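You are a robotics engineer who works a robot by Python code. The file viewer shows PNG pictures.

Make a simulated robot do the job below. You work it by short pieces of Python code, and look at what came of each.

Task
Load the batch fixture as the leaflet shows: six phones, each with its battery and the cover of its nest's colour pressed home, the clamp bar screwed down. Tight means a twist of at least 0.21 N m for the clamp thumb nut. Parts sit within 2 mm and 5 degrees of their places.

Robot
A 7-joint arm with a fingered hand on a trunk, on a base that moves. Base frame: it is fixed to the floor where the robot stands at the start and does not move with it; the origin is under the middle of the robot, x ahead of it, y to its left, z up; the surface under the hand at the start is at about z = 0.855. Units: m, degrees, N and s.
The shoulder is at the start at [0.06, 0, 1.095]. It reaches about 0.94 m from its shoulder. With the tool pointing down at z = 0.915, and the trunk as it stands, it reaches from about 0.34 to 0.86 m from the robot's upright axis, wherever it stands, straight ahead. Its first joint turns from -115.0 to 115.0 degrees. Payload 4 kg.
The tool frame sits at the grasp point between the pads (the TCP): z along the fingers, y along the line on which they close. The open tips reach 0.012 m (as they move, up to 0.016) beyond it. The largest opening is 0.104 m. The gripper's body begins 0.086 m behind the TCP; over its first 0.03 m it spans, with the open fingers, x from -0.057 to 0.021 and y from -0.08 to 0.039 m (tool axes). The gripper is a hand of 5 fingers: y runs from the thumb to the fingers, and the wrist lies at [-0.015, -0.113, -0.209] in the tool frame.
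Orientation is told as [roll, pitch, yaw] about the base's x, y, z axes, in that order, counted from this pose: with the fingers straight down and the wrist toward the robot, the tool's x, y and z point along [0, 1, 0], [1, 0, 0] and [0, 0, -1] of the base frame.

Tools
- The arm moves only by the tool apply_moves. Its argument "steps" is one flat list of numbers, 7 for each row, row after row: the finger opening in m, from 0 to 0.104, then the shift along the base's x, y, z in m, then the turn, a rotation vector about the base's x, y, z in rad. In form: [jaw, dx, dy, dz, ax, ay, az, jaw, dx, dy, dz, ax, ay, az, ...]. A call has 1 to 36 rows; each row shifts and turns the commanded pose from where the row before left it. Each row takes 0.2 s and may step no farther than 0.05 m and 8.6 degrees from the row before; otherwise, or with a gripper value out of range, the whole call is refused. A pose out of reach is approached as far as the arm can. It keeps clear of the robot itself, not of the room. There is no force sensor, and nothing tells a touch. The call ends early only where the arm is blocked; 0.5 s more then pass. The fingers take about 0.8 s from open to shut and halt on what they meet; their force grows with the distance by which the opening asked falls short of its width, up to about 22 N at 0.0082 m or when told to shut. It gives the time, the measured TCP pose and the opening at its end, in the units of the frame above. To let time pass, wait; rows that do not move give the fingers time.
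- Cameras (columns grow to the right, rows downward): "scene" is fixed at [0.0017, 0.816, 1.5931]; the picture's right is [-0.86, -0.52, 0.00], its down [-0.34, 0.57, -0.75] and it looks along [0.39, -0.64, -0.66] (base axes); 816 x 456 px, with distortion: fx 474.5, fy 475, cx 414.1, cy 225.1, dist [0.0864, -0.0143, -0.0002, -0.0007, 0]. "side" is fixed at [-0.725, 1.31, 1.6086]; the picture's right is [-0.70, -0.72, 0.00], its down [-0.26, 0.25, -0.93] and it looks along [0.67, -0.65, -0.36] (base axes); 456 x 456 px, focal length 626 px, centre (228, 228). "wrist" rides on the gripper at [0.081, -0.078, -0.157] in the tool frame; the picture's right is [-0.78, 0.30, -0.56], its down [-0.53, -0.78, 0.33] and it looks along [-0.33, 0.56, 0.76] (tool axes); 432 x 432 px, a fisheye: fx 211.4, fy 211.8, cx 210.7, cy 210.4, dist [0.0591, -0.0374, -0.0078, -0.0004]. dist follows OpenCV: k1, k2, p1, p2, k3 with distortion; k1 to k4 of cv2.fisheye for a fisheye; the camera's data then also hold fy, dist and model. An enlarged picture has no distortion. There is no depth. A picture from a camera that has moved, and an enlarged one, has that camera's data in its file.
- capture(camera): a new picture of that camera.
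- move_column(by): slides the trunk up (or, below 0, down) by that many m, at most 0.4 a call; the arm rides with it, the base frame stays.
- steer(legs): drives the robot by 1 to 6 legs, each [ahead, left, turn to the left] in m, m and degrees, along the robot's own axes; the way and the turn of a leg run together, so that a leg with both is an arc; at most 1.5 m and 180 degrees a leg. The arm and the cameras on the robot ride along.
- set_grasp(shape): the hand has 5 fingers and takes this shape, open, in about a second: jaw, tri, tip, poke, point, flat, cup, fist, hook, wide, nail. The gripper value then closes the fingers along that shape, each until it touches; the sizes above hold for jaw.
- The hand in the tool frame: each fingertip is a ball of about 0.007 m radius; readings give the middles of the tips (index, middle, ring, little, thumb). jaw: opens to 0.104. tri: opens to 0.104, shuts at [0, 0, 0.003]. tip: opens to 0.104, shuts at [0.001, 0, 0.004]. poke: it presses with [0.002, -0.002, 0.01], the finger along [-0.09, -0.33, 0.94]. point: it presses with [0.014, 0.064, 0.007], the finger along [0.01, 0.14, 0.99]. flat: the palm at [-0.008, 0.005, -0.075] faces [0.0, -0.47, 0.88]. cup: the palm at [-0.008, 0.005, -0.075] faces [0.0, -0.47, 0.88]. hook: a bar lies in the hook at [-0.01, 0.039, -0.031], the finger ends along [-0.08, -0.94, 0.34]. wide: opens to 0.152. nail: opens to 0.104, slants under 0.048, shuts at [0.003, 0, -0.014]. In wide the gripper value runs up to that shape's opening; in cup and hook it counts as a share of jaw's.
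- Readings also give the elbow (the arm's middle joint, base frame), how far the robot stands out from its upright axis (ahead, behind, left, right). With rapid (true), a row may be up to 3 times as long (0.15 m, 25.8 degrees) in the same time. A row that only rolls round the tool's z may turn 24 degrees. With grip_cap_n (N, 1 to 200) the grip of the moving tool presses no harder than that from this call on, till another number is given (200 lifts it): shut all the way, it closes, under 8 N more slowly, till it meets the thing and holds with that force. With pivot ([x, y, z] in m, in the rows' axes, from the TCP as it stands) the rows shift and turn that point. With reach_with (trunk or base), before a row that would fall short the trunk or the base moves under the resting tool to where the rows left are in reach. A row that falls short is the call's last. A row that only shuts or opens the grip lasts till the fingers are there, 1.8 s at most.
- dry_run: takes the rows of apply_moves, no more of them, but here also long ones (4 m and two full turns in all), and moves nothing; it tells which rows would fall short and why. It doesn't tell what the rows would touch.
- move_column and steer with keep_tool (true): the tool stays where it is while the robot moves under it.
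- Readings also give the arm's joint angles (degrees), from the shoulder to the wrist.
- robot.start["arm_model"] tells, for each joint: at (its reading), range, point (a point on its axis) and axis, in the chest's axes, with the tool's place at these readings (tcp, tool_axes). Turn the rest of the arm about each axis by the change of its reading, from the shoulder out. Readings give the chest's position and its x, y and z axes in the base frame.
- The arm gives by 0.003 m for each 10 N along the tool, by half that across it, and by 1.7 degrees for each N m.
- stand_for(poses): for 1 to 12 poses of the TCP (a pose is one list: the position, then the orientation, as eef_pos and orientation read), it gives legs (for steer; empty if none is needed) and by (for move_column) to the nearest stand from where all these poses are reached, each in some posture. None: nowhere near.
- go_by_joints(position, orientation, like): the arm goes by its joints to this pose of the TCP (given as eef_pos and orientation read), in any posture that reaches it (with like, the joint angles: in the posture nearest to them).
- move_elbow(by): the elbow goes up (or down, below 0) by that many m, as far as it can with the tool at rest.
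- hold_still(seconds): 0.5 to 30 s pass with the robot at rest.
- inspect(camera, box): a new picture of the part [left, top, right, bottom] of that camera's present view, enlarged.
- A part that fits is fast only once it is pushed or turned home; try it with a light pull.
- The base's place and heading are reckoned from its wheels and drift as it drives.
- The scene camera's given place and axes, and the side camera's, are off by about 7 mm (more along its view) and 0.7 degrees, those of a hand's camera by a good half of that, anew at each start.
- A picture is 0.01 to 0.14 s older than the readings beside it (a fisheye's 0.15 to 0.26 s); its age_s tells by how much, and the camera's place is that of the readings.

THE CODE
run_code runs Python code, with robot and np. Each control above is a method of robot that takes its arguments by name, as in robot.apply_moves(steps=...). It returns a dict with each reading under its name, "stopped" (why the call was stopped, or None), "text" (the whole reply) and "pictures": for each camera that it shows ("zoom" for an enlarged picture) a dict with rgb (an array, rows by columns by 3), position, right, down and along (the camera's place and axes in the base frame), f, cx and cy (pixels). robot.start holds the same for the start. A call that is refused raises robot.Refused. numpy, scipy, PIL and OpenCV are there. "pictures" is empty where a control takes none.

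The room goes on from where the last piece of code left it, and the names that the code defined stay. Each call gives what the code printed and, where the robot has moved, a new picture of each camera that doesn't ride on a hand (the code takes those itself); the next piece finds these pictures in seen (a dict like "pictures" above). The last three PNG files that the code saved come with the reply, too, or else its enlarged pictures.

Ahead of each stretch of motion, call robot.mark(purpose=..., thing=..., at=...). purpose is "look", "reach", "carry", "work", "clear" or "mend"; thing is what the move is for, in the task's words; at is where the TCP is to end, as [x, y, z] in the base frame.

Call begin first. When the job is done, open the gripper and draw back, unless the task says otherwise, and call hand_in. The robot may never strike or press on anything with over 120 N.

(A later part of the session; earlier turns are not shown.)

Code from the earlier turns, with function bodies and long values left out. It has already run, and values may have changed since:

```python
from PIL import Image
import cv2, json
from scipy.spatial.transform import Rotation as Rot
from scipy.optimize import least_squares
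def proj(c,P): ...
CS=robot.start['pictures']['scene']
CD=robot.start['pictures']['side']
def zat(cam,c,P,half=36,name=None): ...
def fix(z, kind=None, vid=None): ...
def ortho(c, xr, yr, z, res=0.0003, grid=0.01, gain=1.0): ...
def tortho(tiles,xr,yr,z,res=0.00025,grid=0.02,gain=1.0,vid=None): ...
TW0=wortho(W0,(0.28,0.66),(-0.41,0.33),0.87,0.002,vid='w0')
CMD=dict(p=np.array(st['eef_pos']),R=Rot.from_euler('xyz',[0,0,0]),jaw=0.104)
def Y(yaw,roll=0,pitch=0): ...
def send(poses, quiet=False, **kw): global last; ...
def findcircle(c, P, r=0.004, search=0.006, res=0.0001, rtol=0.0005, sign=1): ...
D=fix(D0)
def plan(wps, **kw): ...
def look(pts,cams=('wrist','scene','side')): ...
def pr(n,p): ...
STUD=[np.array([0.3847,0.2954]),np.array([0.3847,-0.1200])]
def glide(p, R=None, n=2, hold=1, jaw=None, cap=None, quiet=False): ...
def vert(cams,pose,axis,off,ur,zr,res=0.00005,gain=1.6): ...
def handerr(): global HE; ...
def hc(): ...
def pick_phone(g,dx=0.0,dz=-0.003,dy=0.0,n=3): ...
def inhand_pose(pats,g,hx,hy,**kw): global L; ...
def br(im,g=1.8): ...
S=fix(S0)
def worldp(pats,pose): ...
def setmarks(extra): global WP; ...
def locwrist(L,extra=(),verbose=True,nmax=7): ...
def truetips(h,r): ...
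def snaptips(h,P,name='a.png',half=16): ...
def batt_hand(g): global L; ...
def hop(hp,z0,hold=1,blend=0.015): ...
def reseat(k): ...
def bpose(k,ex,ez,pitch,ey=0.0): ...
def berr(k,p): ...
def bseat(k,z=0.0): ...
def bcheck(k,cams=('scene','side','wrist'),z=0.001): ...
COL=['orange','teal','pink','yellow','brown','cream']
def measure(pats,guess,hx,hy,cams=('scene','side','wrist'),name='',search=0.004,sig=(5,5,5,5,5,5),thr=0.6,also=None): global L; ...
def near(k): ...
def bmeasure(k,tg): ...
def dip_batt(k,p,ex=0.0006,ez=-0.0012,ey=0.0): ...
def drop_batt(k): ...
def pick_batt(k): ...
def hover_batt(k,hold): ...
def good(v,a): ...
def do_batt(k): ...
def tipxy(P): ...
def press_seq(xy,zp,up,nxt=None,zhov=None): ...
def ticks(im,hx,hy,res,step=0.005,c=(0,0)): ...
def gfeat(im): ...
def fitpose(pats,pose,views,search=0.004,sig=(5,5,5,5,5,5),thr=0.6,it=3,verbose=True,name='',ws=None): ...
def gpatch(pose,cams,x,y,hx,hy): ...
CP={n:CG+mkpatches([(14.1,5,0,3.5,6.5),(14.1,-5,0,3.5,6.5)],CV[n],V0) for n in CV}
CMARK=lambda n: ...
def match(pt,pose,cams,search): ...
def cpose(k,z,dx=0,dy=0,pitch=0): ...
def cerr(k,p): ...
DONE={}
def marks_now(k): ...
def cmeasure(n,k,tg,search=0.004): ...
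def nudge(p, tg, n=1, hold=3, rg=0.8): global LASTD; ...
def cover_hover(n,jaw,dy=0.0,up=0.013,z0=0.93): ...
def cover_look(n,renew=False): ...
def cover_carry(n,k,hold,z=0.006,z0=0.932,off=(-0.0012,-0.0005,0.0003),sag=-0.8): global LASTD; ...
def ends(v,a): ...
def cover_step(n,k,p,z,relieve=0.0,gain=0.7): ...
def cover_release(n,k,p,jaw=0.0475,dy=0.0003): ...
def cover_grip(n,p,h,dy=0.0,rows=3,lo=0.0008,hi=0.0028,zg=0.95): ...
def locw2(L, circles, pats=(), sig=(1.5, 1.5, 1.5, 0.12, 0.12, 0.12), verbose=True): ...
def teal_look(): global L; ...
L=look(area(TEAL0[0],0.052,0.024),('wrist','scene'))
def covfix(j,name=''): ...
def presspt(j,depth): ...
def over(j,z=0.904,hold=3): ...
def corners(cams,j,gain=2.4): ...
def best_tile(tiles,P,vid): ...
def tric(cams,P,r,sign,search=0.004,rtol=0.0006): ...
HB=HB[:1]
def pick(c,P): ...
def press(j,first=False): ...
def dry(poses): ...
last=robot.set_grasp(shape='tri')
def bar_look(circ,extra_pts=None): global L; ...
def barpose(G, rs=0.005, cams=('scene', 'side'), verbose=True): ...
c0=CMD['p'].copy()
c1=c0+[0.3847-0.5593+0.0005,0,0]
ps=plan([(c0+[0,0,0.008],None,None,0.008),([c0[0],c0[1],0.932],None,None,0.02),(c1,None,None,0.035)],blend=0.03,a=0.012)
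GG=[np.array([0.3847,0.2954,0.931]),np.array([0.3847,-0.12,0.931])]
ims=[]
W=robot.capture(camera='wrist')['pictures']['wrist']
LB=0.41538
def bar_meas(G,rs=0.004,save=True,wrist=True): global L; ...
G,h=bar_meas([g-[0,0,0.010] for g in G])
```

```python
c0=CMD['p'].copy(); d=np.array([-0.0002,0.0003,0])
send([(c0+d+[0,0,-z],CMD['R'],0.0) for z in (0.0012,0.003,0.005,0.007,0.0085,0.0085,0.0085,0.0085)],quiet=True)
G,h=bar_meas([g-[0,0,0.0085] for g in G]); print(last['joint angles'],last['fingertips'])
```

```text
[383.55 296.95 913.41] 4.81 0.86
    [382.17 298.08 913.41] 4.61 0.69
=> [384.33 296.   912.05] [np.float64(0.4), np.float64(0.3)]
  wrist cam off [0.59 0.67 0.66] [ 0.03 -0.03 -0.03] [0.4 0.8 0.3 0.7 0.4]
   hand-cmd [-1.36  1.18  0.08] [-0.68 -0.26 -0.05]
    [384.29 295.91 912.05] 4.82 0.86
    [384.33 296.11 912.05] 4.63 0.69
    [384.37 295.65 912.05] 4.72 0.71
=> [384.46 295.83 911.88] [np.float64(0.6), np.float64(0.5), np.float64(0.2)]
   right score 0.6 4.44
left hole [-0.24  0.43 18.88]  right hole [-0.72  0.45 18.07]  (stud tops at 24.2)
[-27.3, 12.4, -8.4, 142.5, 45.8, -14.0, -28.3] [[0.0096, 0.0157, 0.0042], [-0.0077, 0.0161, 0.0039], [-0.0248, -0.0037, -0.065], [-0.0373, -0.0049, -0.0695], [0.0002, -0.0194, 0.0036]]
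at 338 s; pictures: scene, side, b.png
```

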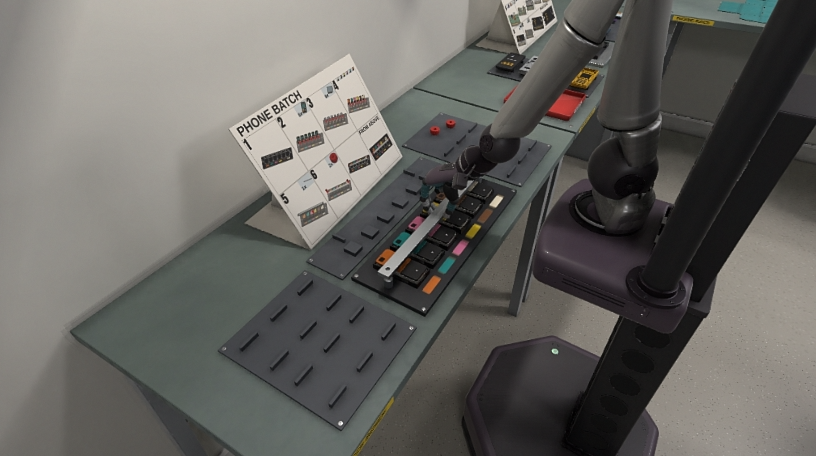

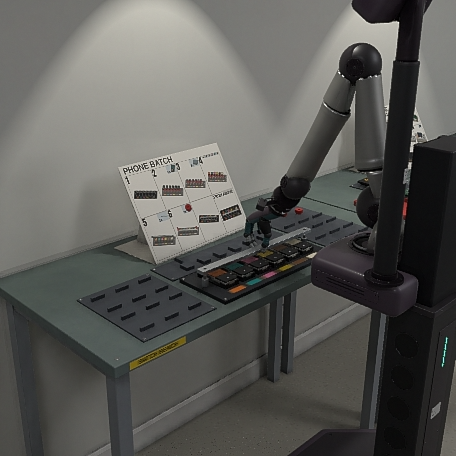

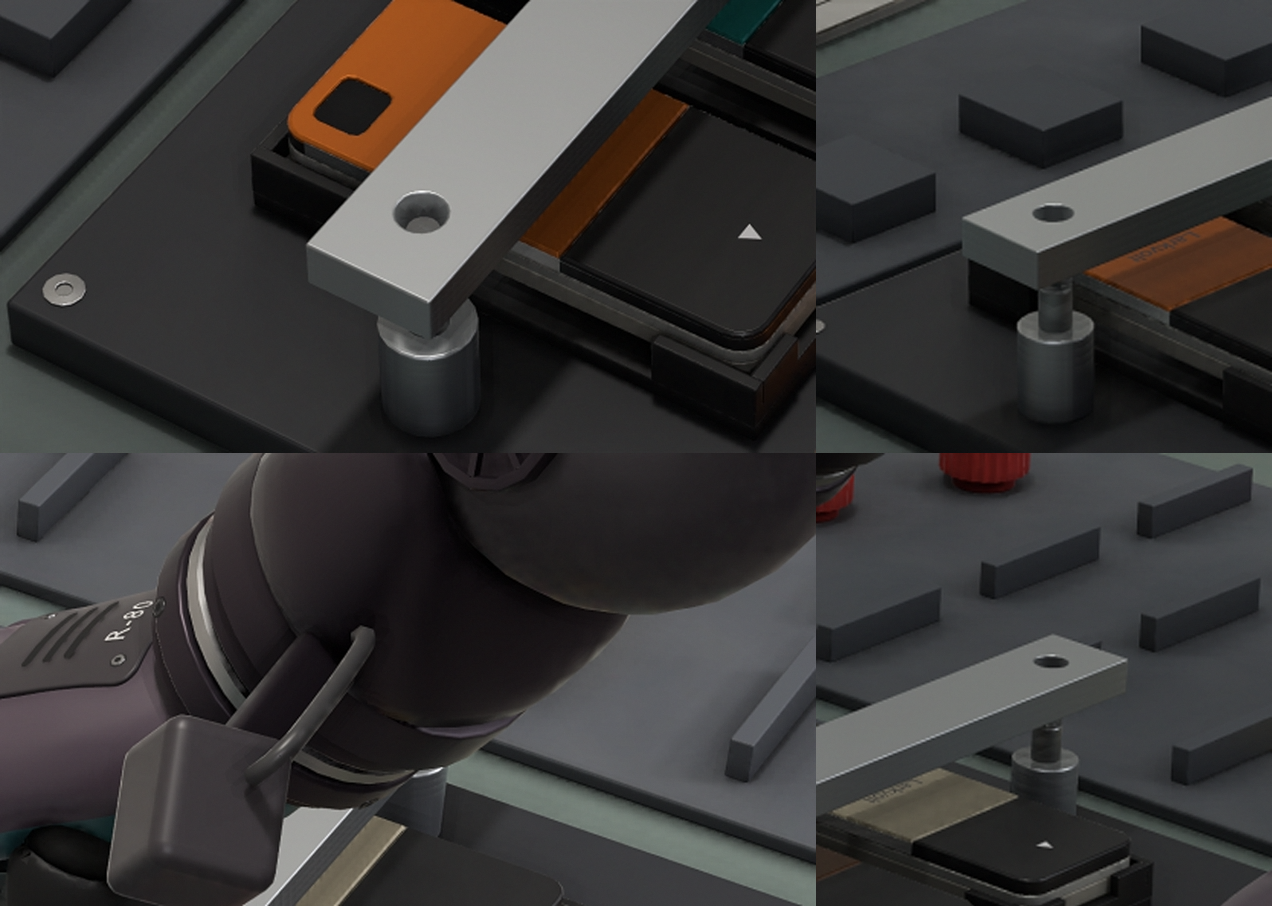

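```python
c0=CMD['p'].copy(); d=np.array([0.0004,-0.0003,0])
send([(c0+d+[0,0,-z],CMD['R'],0.0) for z in (0.003,0.007,0.011,0.014,0.016,0.0172,0.0172,0.0172,0.0172)],quiet=True)
G=[np.r_[STUD[0],0.8942],np.r_[STUD[1],0.8942]]
cs=[fix(zat('scene',fix(CS),G[0]-[0,0,0.008],14),'scene'),fix(zat('side',fix(CD),G[0]-[0,0,0.008],14),'side')]
cr=fix(zat('side',fix(CD),G[1]-[0,0,0.008],14),'side'); cr2=fix(zat('scene',fix(CS),CMD['p'],20),'scene')
Image.fromarray(np.vstack([np.hstack([cs[0]['rgb'],cs[1]['rgb'][:453]]),np.hstack([cr2['rgb'],cr['rgb'][:453]])])).save('b.png')
# heights from the side view: the plane through the studs
Image.fromarray(np.hstack([vert([cs[1]],(np.r_[STUD[0],0.883],Y(0)),'x',-0.013,(-0.03,0.03),(-0.008,0.026),res=0.0001),vert([cr],(np.r_[STUD[1],0.883],Y(0)),'x',-0.013,(-0.03,0.03),(-0.008,0.026),res=0.0001)])).save('a.png')
print(CMD['p'],last['eef_pos'],last['fingertips'])
```

```text
[0.3867 0.0876 0.8943] [0.3863, 0.0894, 0.9016] [[0.0097, 0.0148, 0.0027], [-0.0082, 0.0155, 0.0028], [-0.0248, -0.0037, -0.065], [-0.0373, -0.0049, -0.0695], [0.0002, -0.0194, 0.0036]]
at 340 s; pictures: scene, side, b.png, a.png
```

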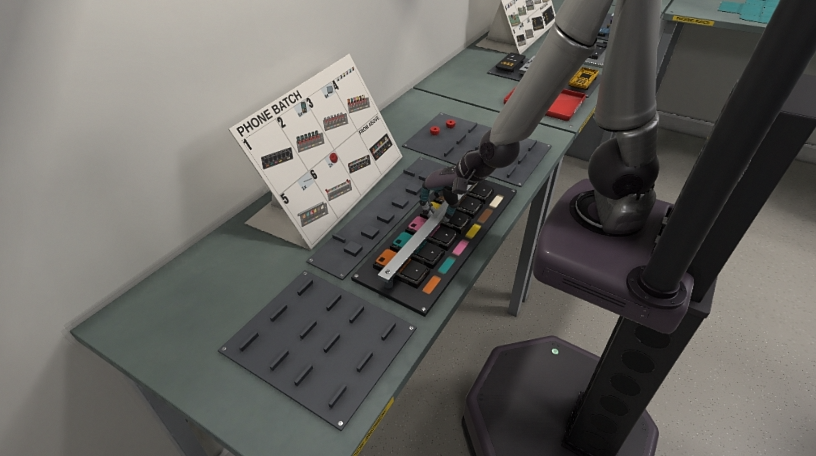

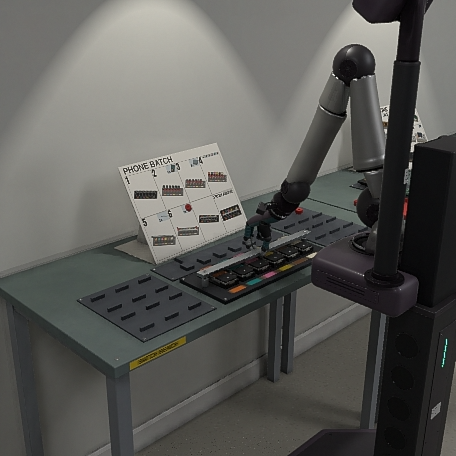

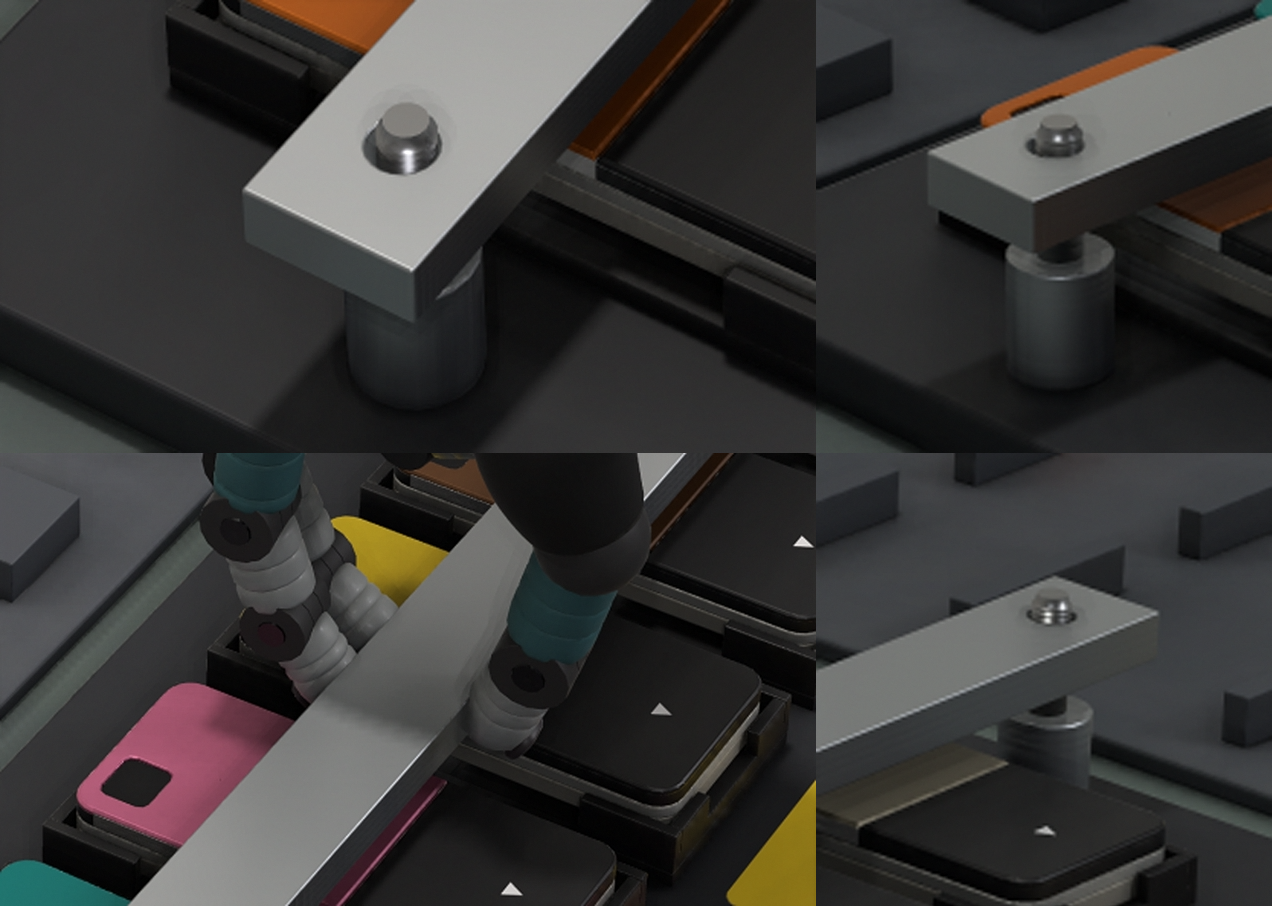

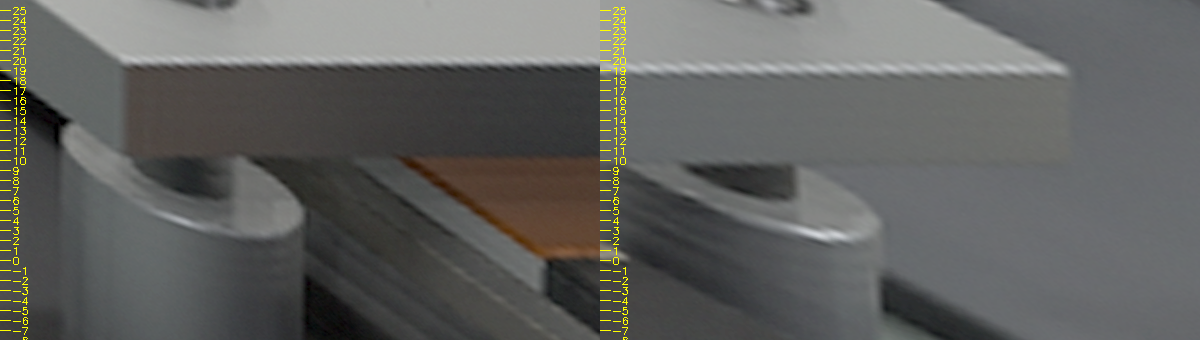

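```python
G=[np.r_[STUD[0],0.9028],np.r_[STUD[1],0.9022]]
L=look(np.vstack([[DONE[j][0]+[-0.0377,0,0] for j in range(6)],[G[0]]]),('wrist',))
locw2(L,[],sum([worldp([CP[COL[j]][0]],DONE[j]) for j in range(6)],[]),sig=(2,2,2,0.25,0.25,0.25),verbose=False); h=handerr(); pr('hand',h)
cw=min(L['wloc'],key=lambda c:np.linalg.norm(proj(c,G[0])-[216,216]))
def endview(c,s_,z,sgn):
    im=ortho(c,(s_[0]-0.018,s_[0]+0.018),(s_[1]-0.02,s_[1]+0.02),z,0.0001,0,1.2)
    cv2.circle(im,(200,180),46,(255,0,0),1); 
    cv2.rectangle(im,(200-int(sgn*172),180-130),(200+int(sgn*400),180+130),(255,0,0),1); return im
Image.fromarray(np.vstack([np.hstack([endview(c,STUD[0],G[0][2],1) for c in (cs[0],cs[1],cw)]),np.hstack([endview(cr,STUD[1],G[1][2],-1),endview(fix(S) if 0 else S,np.array(HB[0][:2]),0.876,1),endview(D,np.array(HB[1][:2]),0.876,-1)])])).save('a.png')
snaptips(h,h[0],'b.png',16)
```

```text
wrist cam off [-0.15 -0.4   0.14] [0.07 0.   0.01] [0.3 1.1 0.6 0.6 0.5]
   hand-cmd [-0.85  1.17  6.33] [-0.49 -0.44  0.06]
hand [385.85  88.77 900.63] [-0.09 -0.14 -0.14]
Traceback (most recent call last):
  File "code156", line 9, in <module>
    Image.fromarray(np.vstack([np.hstack([endview(c,STUD[0],G[0][2],1) for c in (cs[0],cs[1],cw)]),np.hstack([endview(cr,STUD[1],G[1][2],-1),endview(fix(S) if 0 else S,np.array(HB[0][:2]),0.876,1),endview(D,np.array(HB[1][:2]),0.876,-1)])])).save('a.png')
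                    ~~~~~~~~~^^^^^^^^^^^^^^^^^^^^^^^^^^^^^^^^^^^^^^^^^^^^^^^^^^^^^^^^^^^^^^^^^^^^^^^^^^^^^^^^^^^^^^^^^^^^^^^^^^^^^^^^^^^^^^^^^^^^^^^^^^^^^^^^^^^^^^^^^^^^^^^^^^^^^^^^^^^^^^^^^^^^^^^^^^^^^^^^^^^^^^^^^^^^^^^^^^^^^^^^^^^^^^^^^^^
ValueError: all the input array dimensions except for the concatenation axis must match exactly, but along dimension 1, the array at index 0 has size 1203 and the array at index 1 has size 1201
at 340 s; pictures: 2327_zoom.png, 2328_zoom.png, 2329_zoom.png
```

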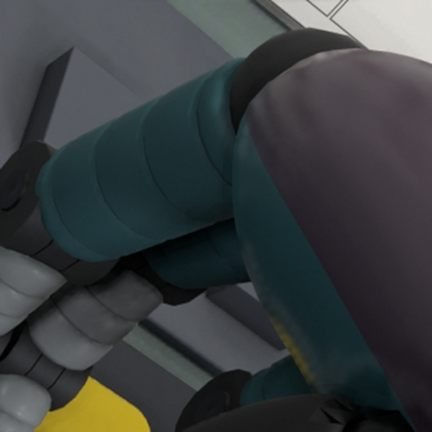

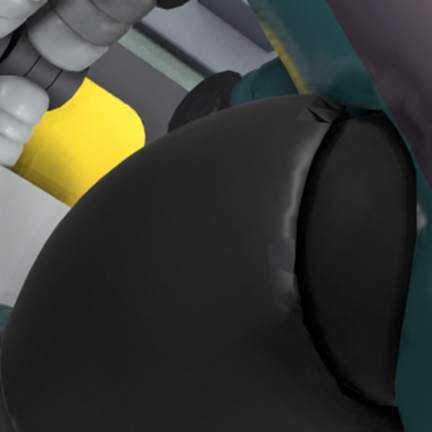

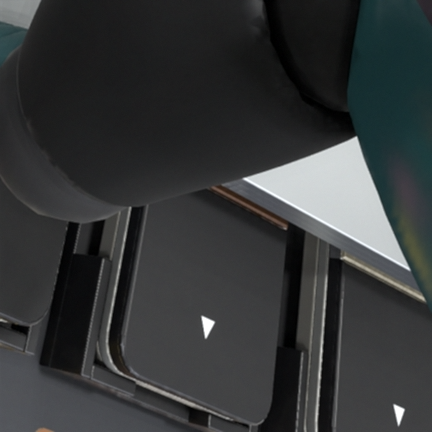

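```python
def endview(c,s_,z,sgn):
    im=np.ascontiguousarray(ortho(c,(s_[0]-0.018,s_[0]+0.018),(s_[1]-0.02,s_[1]+0.02),z,0.0001,0,1.2)[:359,:399])
    cv2.circle(im,(200,180),46,(255,0,0),1); 
    cv2.rectangle(im,(200-int(sgn*172),180-130),(200+int(sgn*400),180+130),(255,0,0),1); return im
Image.fromarray(np.vstack([np.hstack([endview(c,STUD[0],G[0][2],1) for c in (cs[0],cs[1],cw)]),np.hstack([endview(cr,STUD[1],G[1][2],-1),endview(S,np.array(HB[0][:2]),0.876,1),endview(D,np.array(HB[1][:2]),0.876,-1)])])).save('a.png')
snaptips(h,h[0],'b.png',16)
```

```text
at 340 s; pictures: a.png, b.png
```

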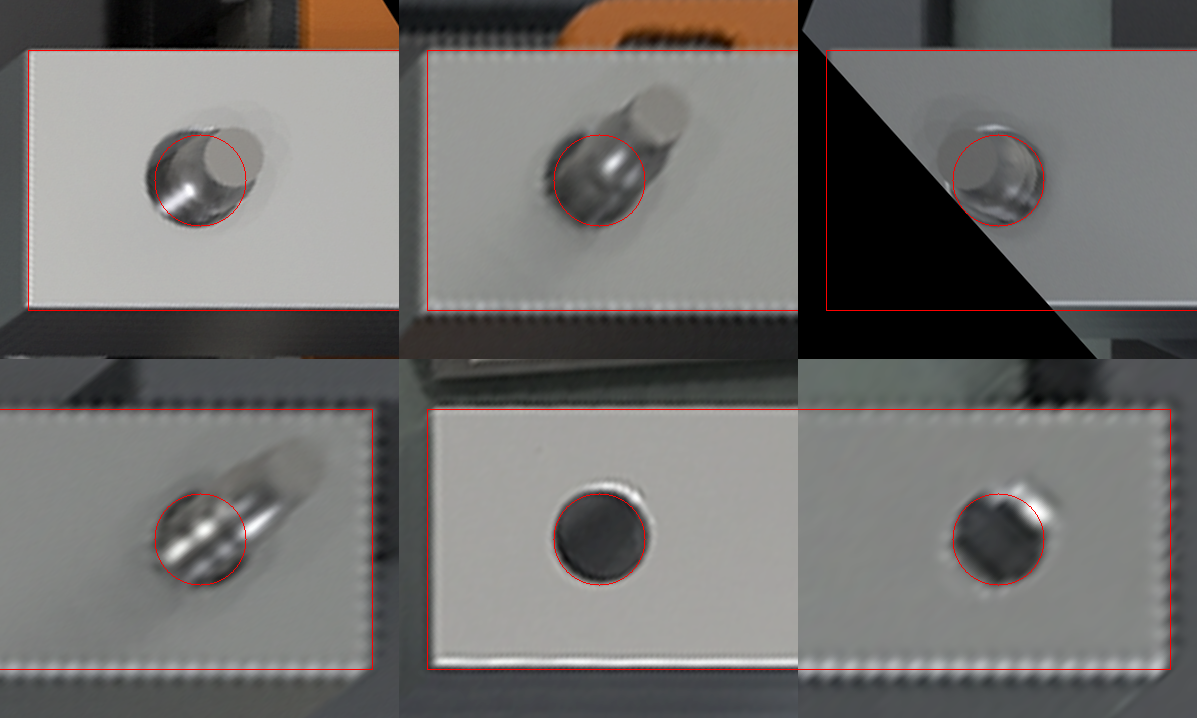

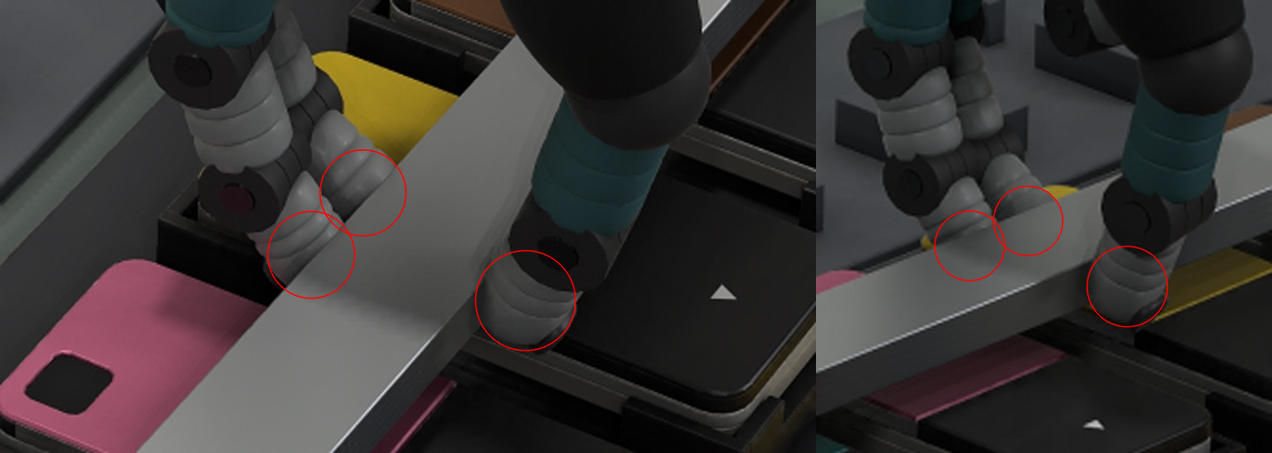

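```python
robot.mark(purpose="mend",thing="clamp bar caught on the studs' shanks",at=[0.3855,0.088,0.893])
c0=CMD['p'].copy()
rows=[([0,0,0.003]),([-0.0002,-0.0003,0.0056]),([-0.0003,-0.0006,0.0056]),([-0.0003,-0.0006,0.0048]),([-0.0003,-0.0006,0.0038]),([-0.0003,-0.0006,0.0038]),([-0.0003,-0.0006,0.0038]),([-0.0003,-0.0006,0.0038])]
send([(c0+d,CMD['R'],0.0) for d in rows],quiet=True)
def bar_state(z):
    global L
    G=[np.r_[STUD[0],z],np.r_[STUD[1],z]]
    cs=[fix(zat('scene',fix(CS),G[0]-[0,0,0.004],14),'scene'),fix(zat('side',fix(CD),G[0]-[0,0,0.004],14),'side')]; cr=fix(zat('side',fix(CD),G[1]-[0,0,0.004],14),'side')
    L=look(np.vstack([[DONE[j][0]+[-0.0377,0,0] for j in range(6)],[G[0]]]),('wrist',))
    locw2(L,[],sum([worldp([CP[COL[j]][0]],DONE[j]) for j in range(6)],[]),sig=(2,2,2,0.25,0.25,0.25),verbose=False); h=handerr(); pr('hand',h)
    Image.fromarray(np.hstack([vert([cs[1]],(np.r_[STUD[0],0.883],Y(0)),'x',-0.013,(-0.03,0.03),(-0.008,0.026),res=0.0001),vert([cr],(np.r_[STUD[1],0.883],Y(0)),'x',-0.013,(-0.03,0.03),(-0.008,0.026),res=0.0001)])).save('b.png')
    Image.fromarray(np.hstack([endview(cs[0],STUD[0],z,1),endview(cs[1],STUD[0],z,1),endview(cr,STUD[1],z,-1)])).save('a.png')
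    print(CMD['p'],last['eef_pos'],last['fingertips']); return h,cs,cr
h,cs,cr=bar_state(0.9025)
```

```text
wrist cam off [-1.24 -0.51  0.41] [ 0.04  0.05 -0.05] [0.3 1.  0.5 0.7 0.5]
   hand-cmd [-1.31  0.88 -0.17] [-0.65 -0.21  0.03]
hand [385.09  87.88 897.93] [-0.25  0.09 -0.17]
[0.3864 0.087  0.8981] [0.3846, 0.0876, 0.8992] [[0.0089, 0.0163, 0.004], [-0.0079, 0.0159, 0.0041], [-0.0248, -0.0037, -0.065], [-0.0373, -0.0049, -0.0695], [0.0002, -0.0194, 0.0036]]
at 341 s; pictures: scene, side, b.png, a.png
```

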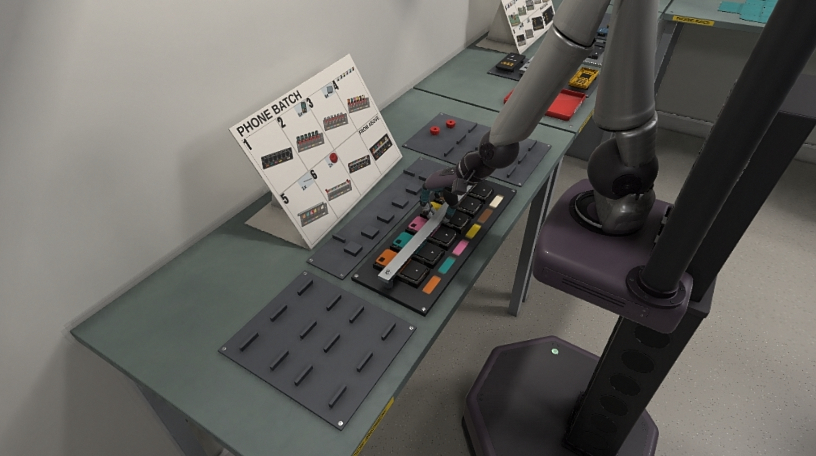

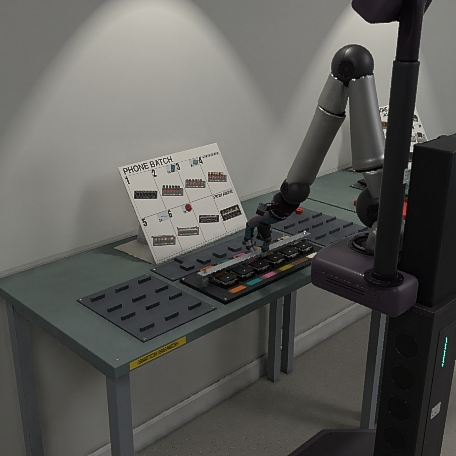

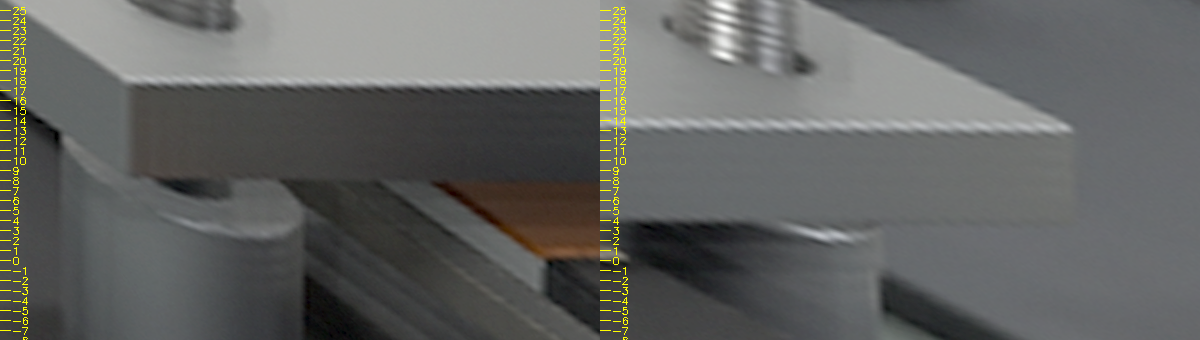

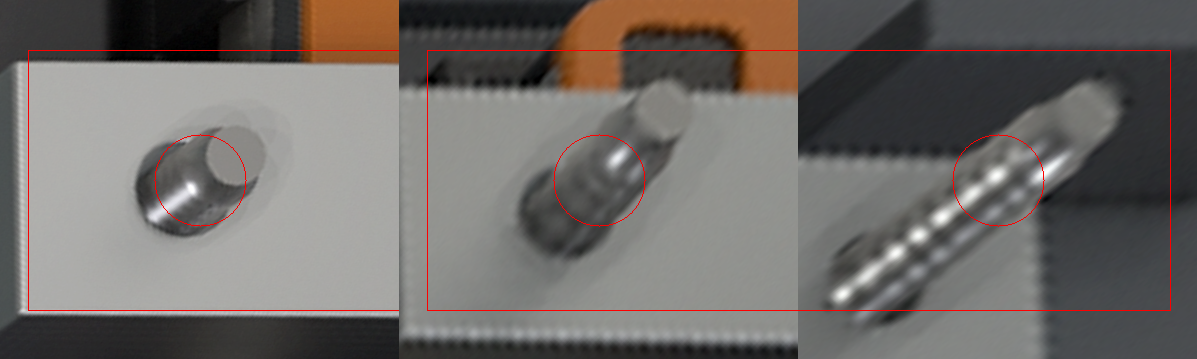

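```python
robot.mark(purpose="carry",thing="clamp bar onto the two studs",at=[0.3855,0.088,0.893])
glide(CMD['p']+[0,0.0001,-0.0044],Rot.from_rotvec(np.radians([-0.45,0,0]))*CMD['R'],n=3,hold=3,quiet=True)
h,cs,cr=bar_state(0.894)
```

```text
wrist cam off [ 0.35 -1.04 -0.26] [-0.03 -0.01  0.09] [0.3 0.9 0.5 0.6 0.5]
   hand-cmd [-1.43  0.6   0.97] [-0.19 -0.31 -0.02]
hand [384.97  87.7  894.67] [-0.24 -0.01 -0.22]
[0.3864 0.0871 0.8937] [0.3855, 0.0874, 0.8941] [[0.0087, 0.0163, 0.0039], [-0.0079, 0.0159, 0.0041], [-0.0248, -0.0037, -0.065], [-0.0373, -0.0049, -0.0695], [0.0002, -0.0194, 0.0036]]
at 343 s; pictures: scene, side, b.png, a.png
```

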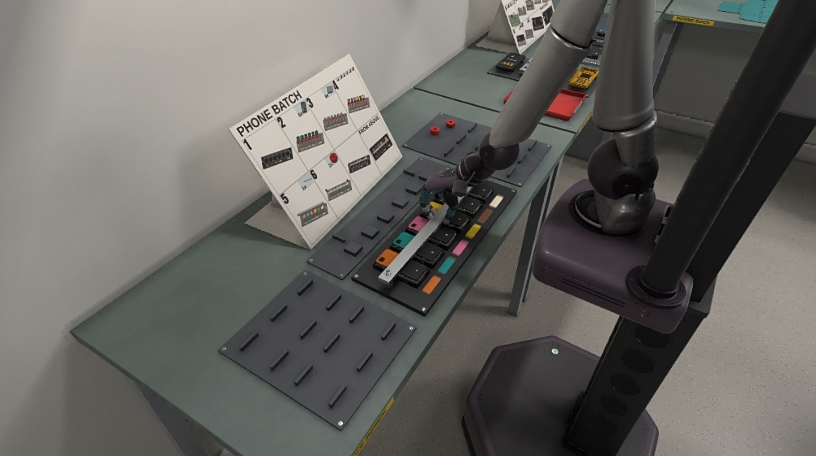

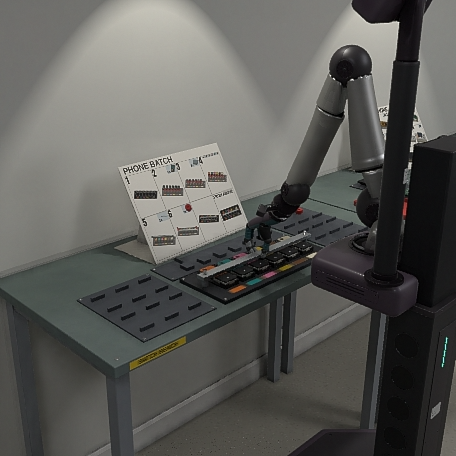

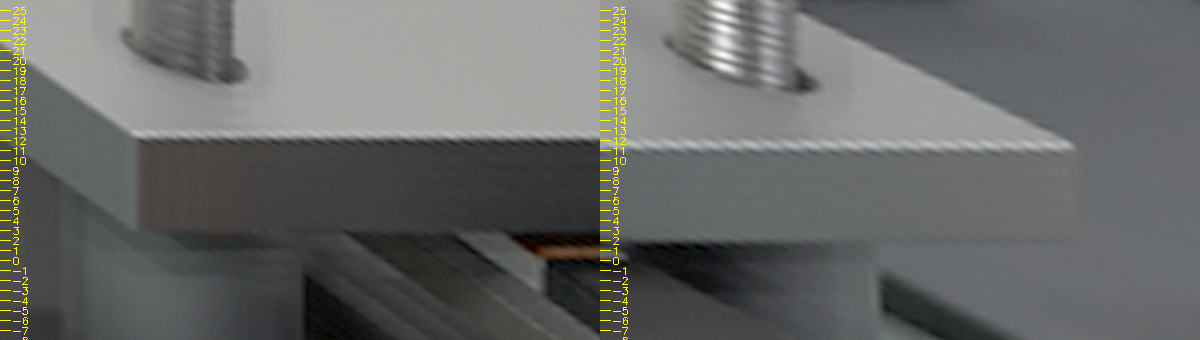

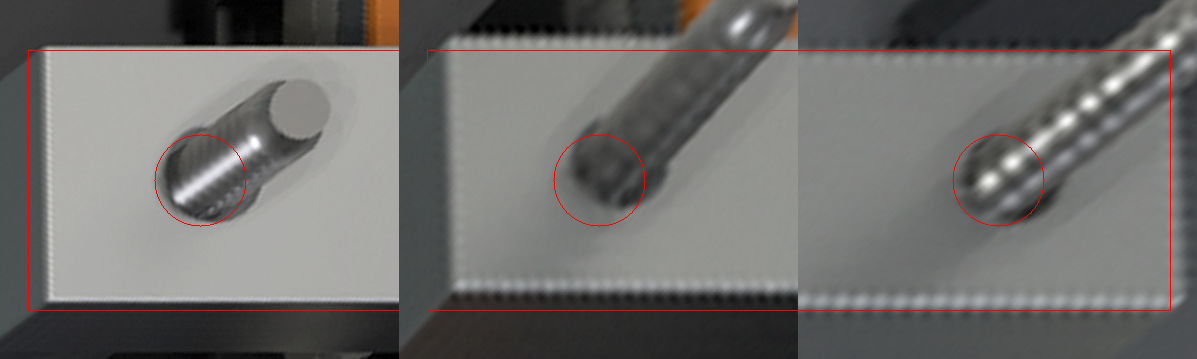

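```python
c0=CMD['p']+[0,0.0001,-0.0012]
send([(c0,CMD['R'],0.0)]*2,quiet=True)
robot.mark(purpose="clear",thing="clamp bar",at=[0.3855,0.088,0.94])
send([(c0+[0,0,0.0003],CMD['R'],0.036)]*2+[(c0+[0,0,0.001],CMD['R'],0.036)]*2,quiet=True)
h,cs,cr=bar_state(0.893)
```

```text
wrist cam off [-1.02  0.07  0.01] [ 0.05  0.04 -0.02] [0.4 1.2 3.9 0.6 0.7]
   hand-cmd [-0.55  0.7   1.05] [-0.49 -0.51 -0.03]
hand [385.85  87.9  894.55] [-0.54 -0.22 -0.23]
[0.3864 0.0872 0.8935] [0.3864, 0.0892, 0.8951] [[0.0092, 0.0268, 0.0041], [-0.0093, 0.0263, 0.0042], [-0.0245, -0.0079, -0.0551], [-0.0374, -0.0077, -0.0623], [0.0003, -0.0256, 0.0032]]
at 345 s; pictures: scene, side, b.png, a.png
```

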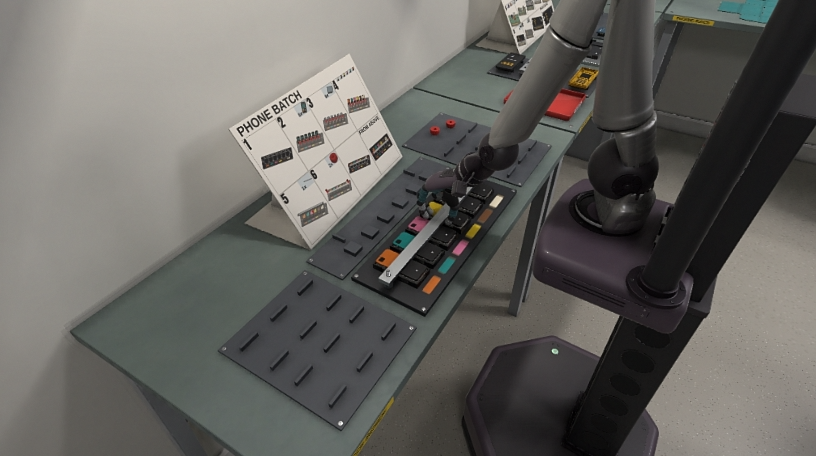

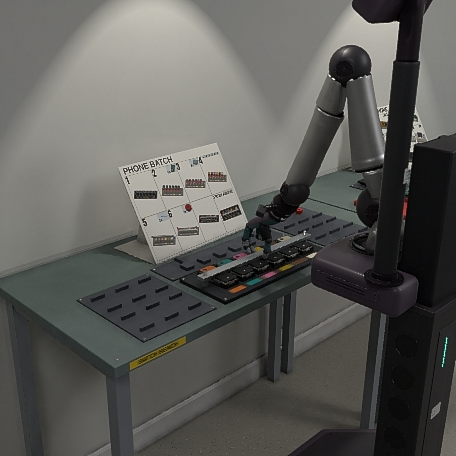

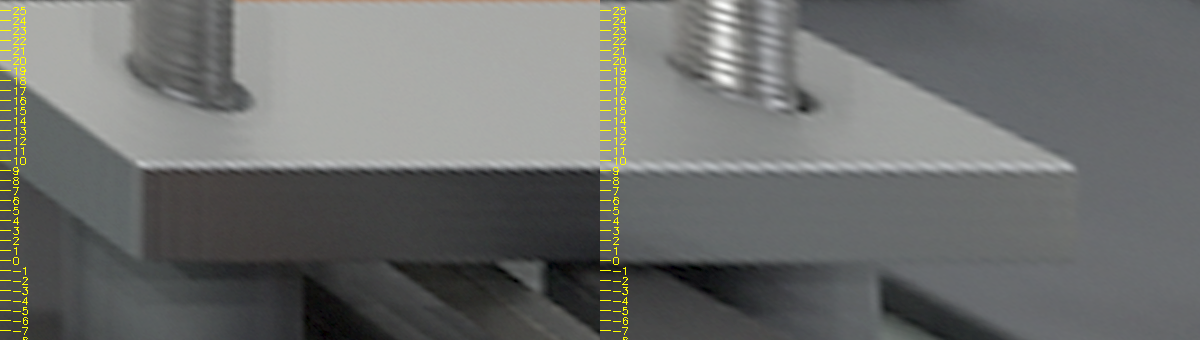

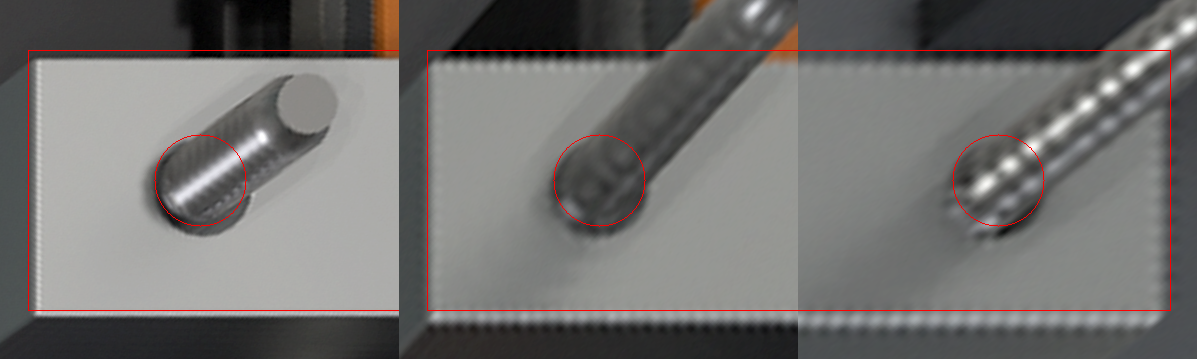

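```python
NU=[]
for P in ((0.604,-0.279,0.8714),(0.5835,-0.3385,0.8714)):
    NU.append(tric([S,D,best_tile(TW0,P,'w0')],P,0.004,-1,search=0.004,rtol=0.0006))
ims=[]
for P in NU:
    a_=fix(zat('side',fix(CD),P-[0,0,0.008],10),'side'); b_=fix(zat('scene',fix(CS),P-[0,0,0.008],12),'scene')
    o=[]
    for c_ in (D,S):
        d=P-c_['position']; yw=np.degrees(np.arctan2(d[1],d[0]))
        o.append(vert([c_],(np.r_[P[:2],0.855],Y(yw)),'x',0.0,(-0.02,0.02),(-0.012,0.032),res=0.0001))
    o.append(tortho(TW0,(P[0]-0.022,P[0]+0.022),(P[1]-0.02,P[1]+0.02),P[2],0.0001,0.005,1.5,'w0')[:o[0].shape[0]])
    ims.append(np.hstack([x[:438,:398] for x in o]))
Image.fromarray(np.vstack(ims)).save('a.png')
```

```text
[ 604.59 -278.98  871.4 ] 4.17 0.67
    [ 604.13 -278.39  871.4 ] 4.05 0.57
    [ 604.72 -279.04  871.4 ] 4.12 0.68
=> [ 604.79 -279.19  871.13] [np.float64(0.2), np.float64(0.2), np.float64(0.2)]
    [ 584.22 -338.92  871.4 ] 4.14 0.68
    [ 583.6 -338.3  871.4] 4.04 0.58
    [ 584.23 -338.95  871.4 ] 4.13 0.71
=> [ 584.35 -339.17  871.1 ] [np.float64(0.2), np.float64(0.2), np.float64(0.1)]
at 345 s; pictures: a.png
```

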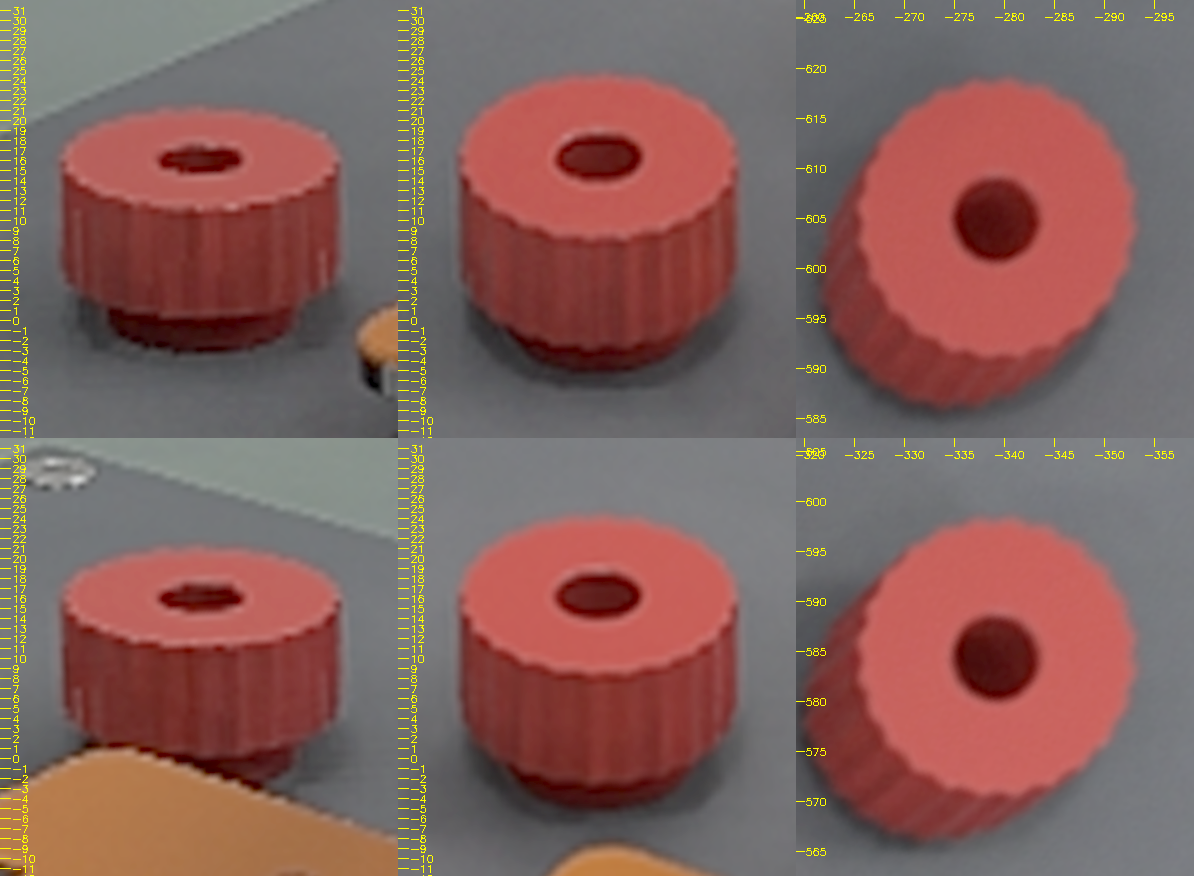

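```python
print(last['text'])
def dryyaw(P,y0,y1,step,pre=()):
    poses=[([CMD['p'][0],CMD['p'][1],0.95],Y(0))]+list(pre)+[([P[0],P[1],0.95],Y(y0)),(P,Y(y0))]
    ys=list(np.arange(y0+step,y1+step/2,step)); n0=len(poses)
    print('rows from',n0+1,'yaws',ys)
    return dry(poses+[(P,Y(y)) for y in ys])
for s_ in STUD[::-1]:
    P=[s_[0],s_[1],0.907]; print('==',P)
    dryyaw(P,60,210,15); dryyaw(P,60,-150,-15)
```

```text
t: 345.5
eef_pos: [0.3864, 0.0892, 0.8951]
orientation: [-0.3, -0.2, -0.2]
gripper_width: 0.0383
shape: tri
fingertips: [[0.0092, 0.0268, 0.0041], [-0.0093, 0.0263, 0.0042], [-0.0245, -0.0079, -0.0551], [-0.0374, -0.0077, -0.0623], [0.0003, -0.0256, 0.0032]]
joint angles: [-22.7, 16.6, -3.6, 142.6, 37.4, -18.3, -19.9]
elbow: [0.1548, 0.0377, 1.4323]
joints allow a turn about the tool's z of: [330.0, 0.0]
trunk travel left (down, up): [-0.675, 0.315]
robot x, y, heading: [-0.0018, -0.0027, -0.0]
stands out: [0.449, 0.276, 0.276, 0.276]
chest position: [0.001, 0.0007, 1.0958]
chest axes: [[1.0, -0.0001, -0.0006], [0.0001, 1.0, -0.0008], [0.0006, 0.0008, 1.0]]
== [np.float64(0.3847), np.float64(-0.12), 0.907]
rows from 4 yaws [np.float64(75.0), np.float64(90.0), np.float64(105.0), np.float64(120.0), np.float64(135.0), np.float64(150.0), np.float64(165.0), np.float64(180.0), np.float64(195.0), np.float64(210.0)]
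every row is in reach
fingertips at the last pose, as now bent (base frame): [[0.365, -0.141, 0.903], [0.357, -0.125, 0.903], [0.378, -0.095, 0.962], [0.372, -0.084, 0.969], [0.406, -0.107, 0.904]]
rows from 4 yaws [np.float64(45.0), np.float64(30.0), np.float64(15.0), np.float64(0.0), np.float64(-15.0), np.float64(-30.0), np.float64(-45.0), np.float64(-60.0), np.float64(-75.0), np.float64(-90.0), np.float64(-105.0), np.float64(-120.0), np.float64(-135.0), np.float64(-150.0)]
every row is in reach
fingertips at the last pose, as now bent (base frame): [[0.365, -0.141, 0.903], [0.357, -0.125, 0.903], [0.378, -0.095, 0.962], [0.372, -0.084, 0.969], [0.406, -0.107, 0.904]]
== [np.float64(0.3847), np.float64(0.2954), 0.907]
rows from 4 yaws [np.float64(75.0), np.float64(90.0), np.float64(105.0), np.float64(120.0), np.float64(135.0), np.float64(150.0), np.float64(165.0), np.float64(180.0), np.float64(195.0), np.float64(210.0)]
every row is in reach
fingertips at the last pose, as now bent (base frame): [[0.365, 0.274, 0.903], [0.357, 0.29, 0.903], [0.378, 0.321, 0.962], [0.372, 0.332, 0.969], [0.406, 0.309, 0.904]]
rows from 4 yaws [np.float64(45.0), np.float64(30.0), np.float64(15.0), np.float64(0.0), np.float64(-15.0), np.float64(-30.0), np.float64(-45.0), np.float64(-60.0), np.float64(-75.0), np.float64(-90.0), np.float64(-105.0), np.float64(-120.0), np.float64(-135.0), np.float64(-150.0)]
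every row is in reach
fingertips at the last pose, as now bent (base frame): [[0.365, 0.274, 0.903], [0.357, 0.29, 0.903], [0.378, 0.321, 0.962], [0.372, 0.332, 0.969], [0.406, 0.309, 0.904]]
at 345 s; pictures: scene, side
```

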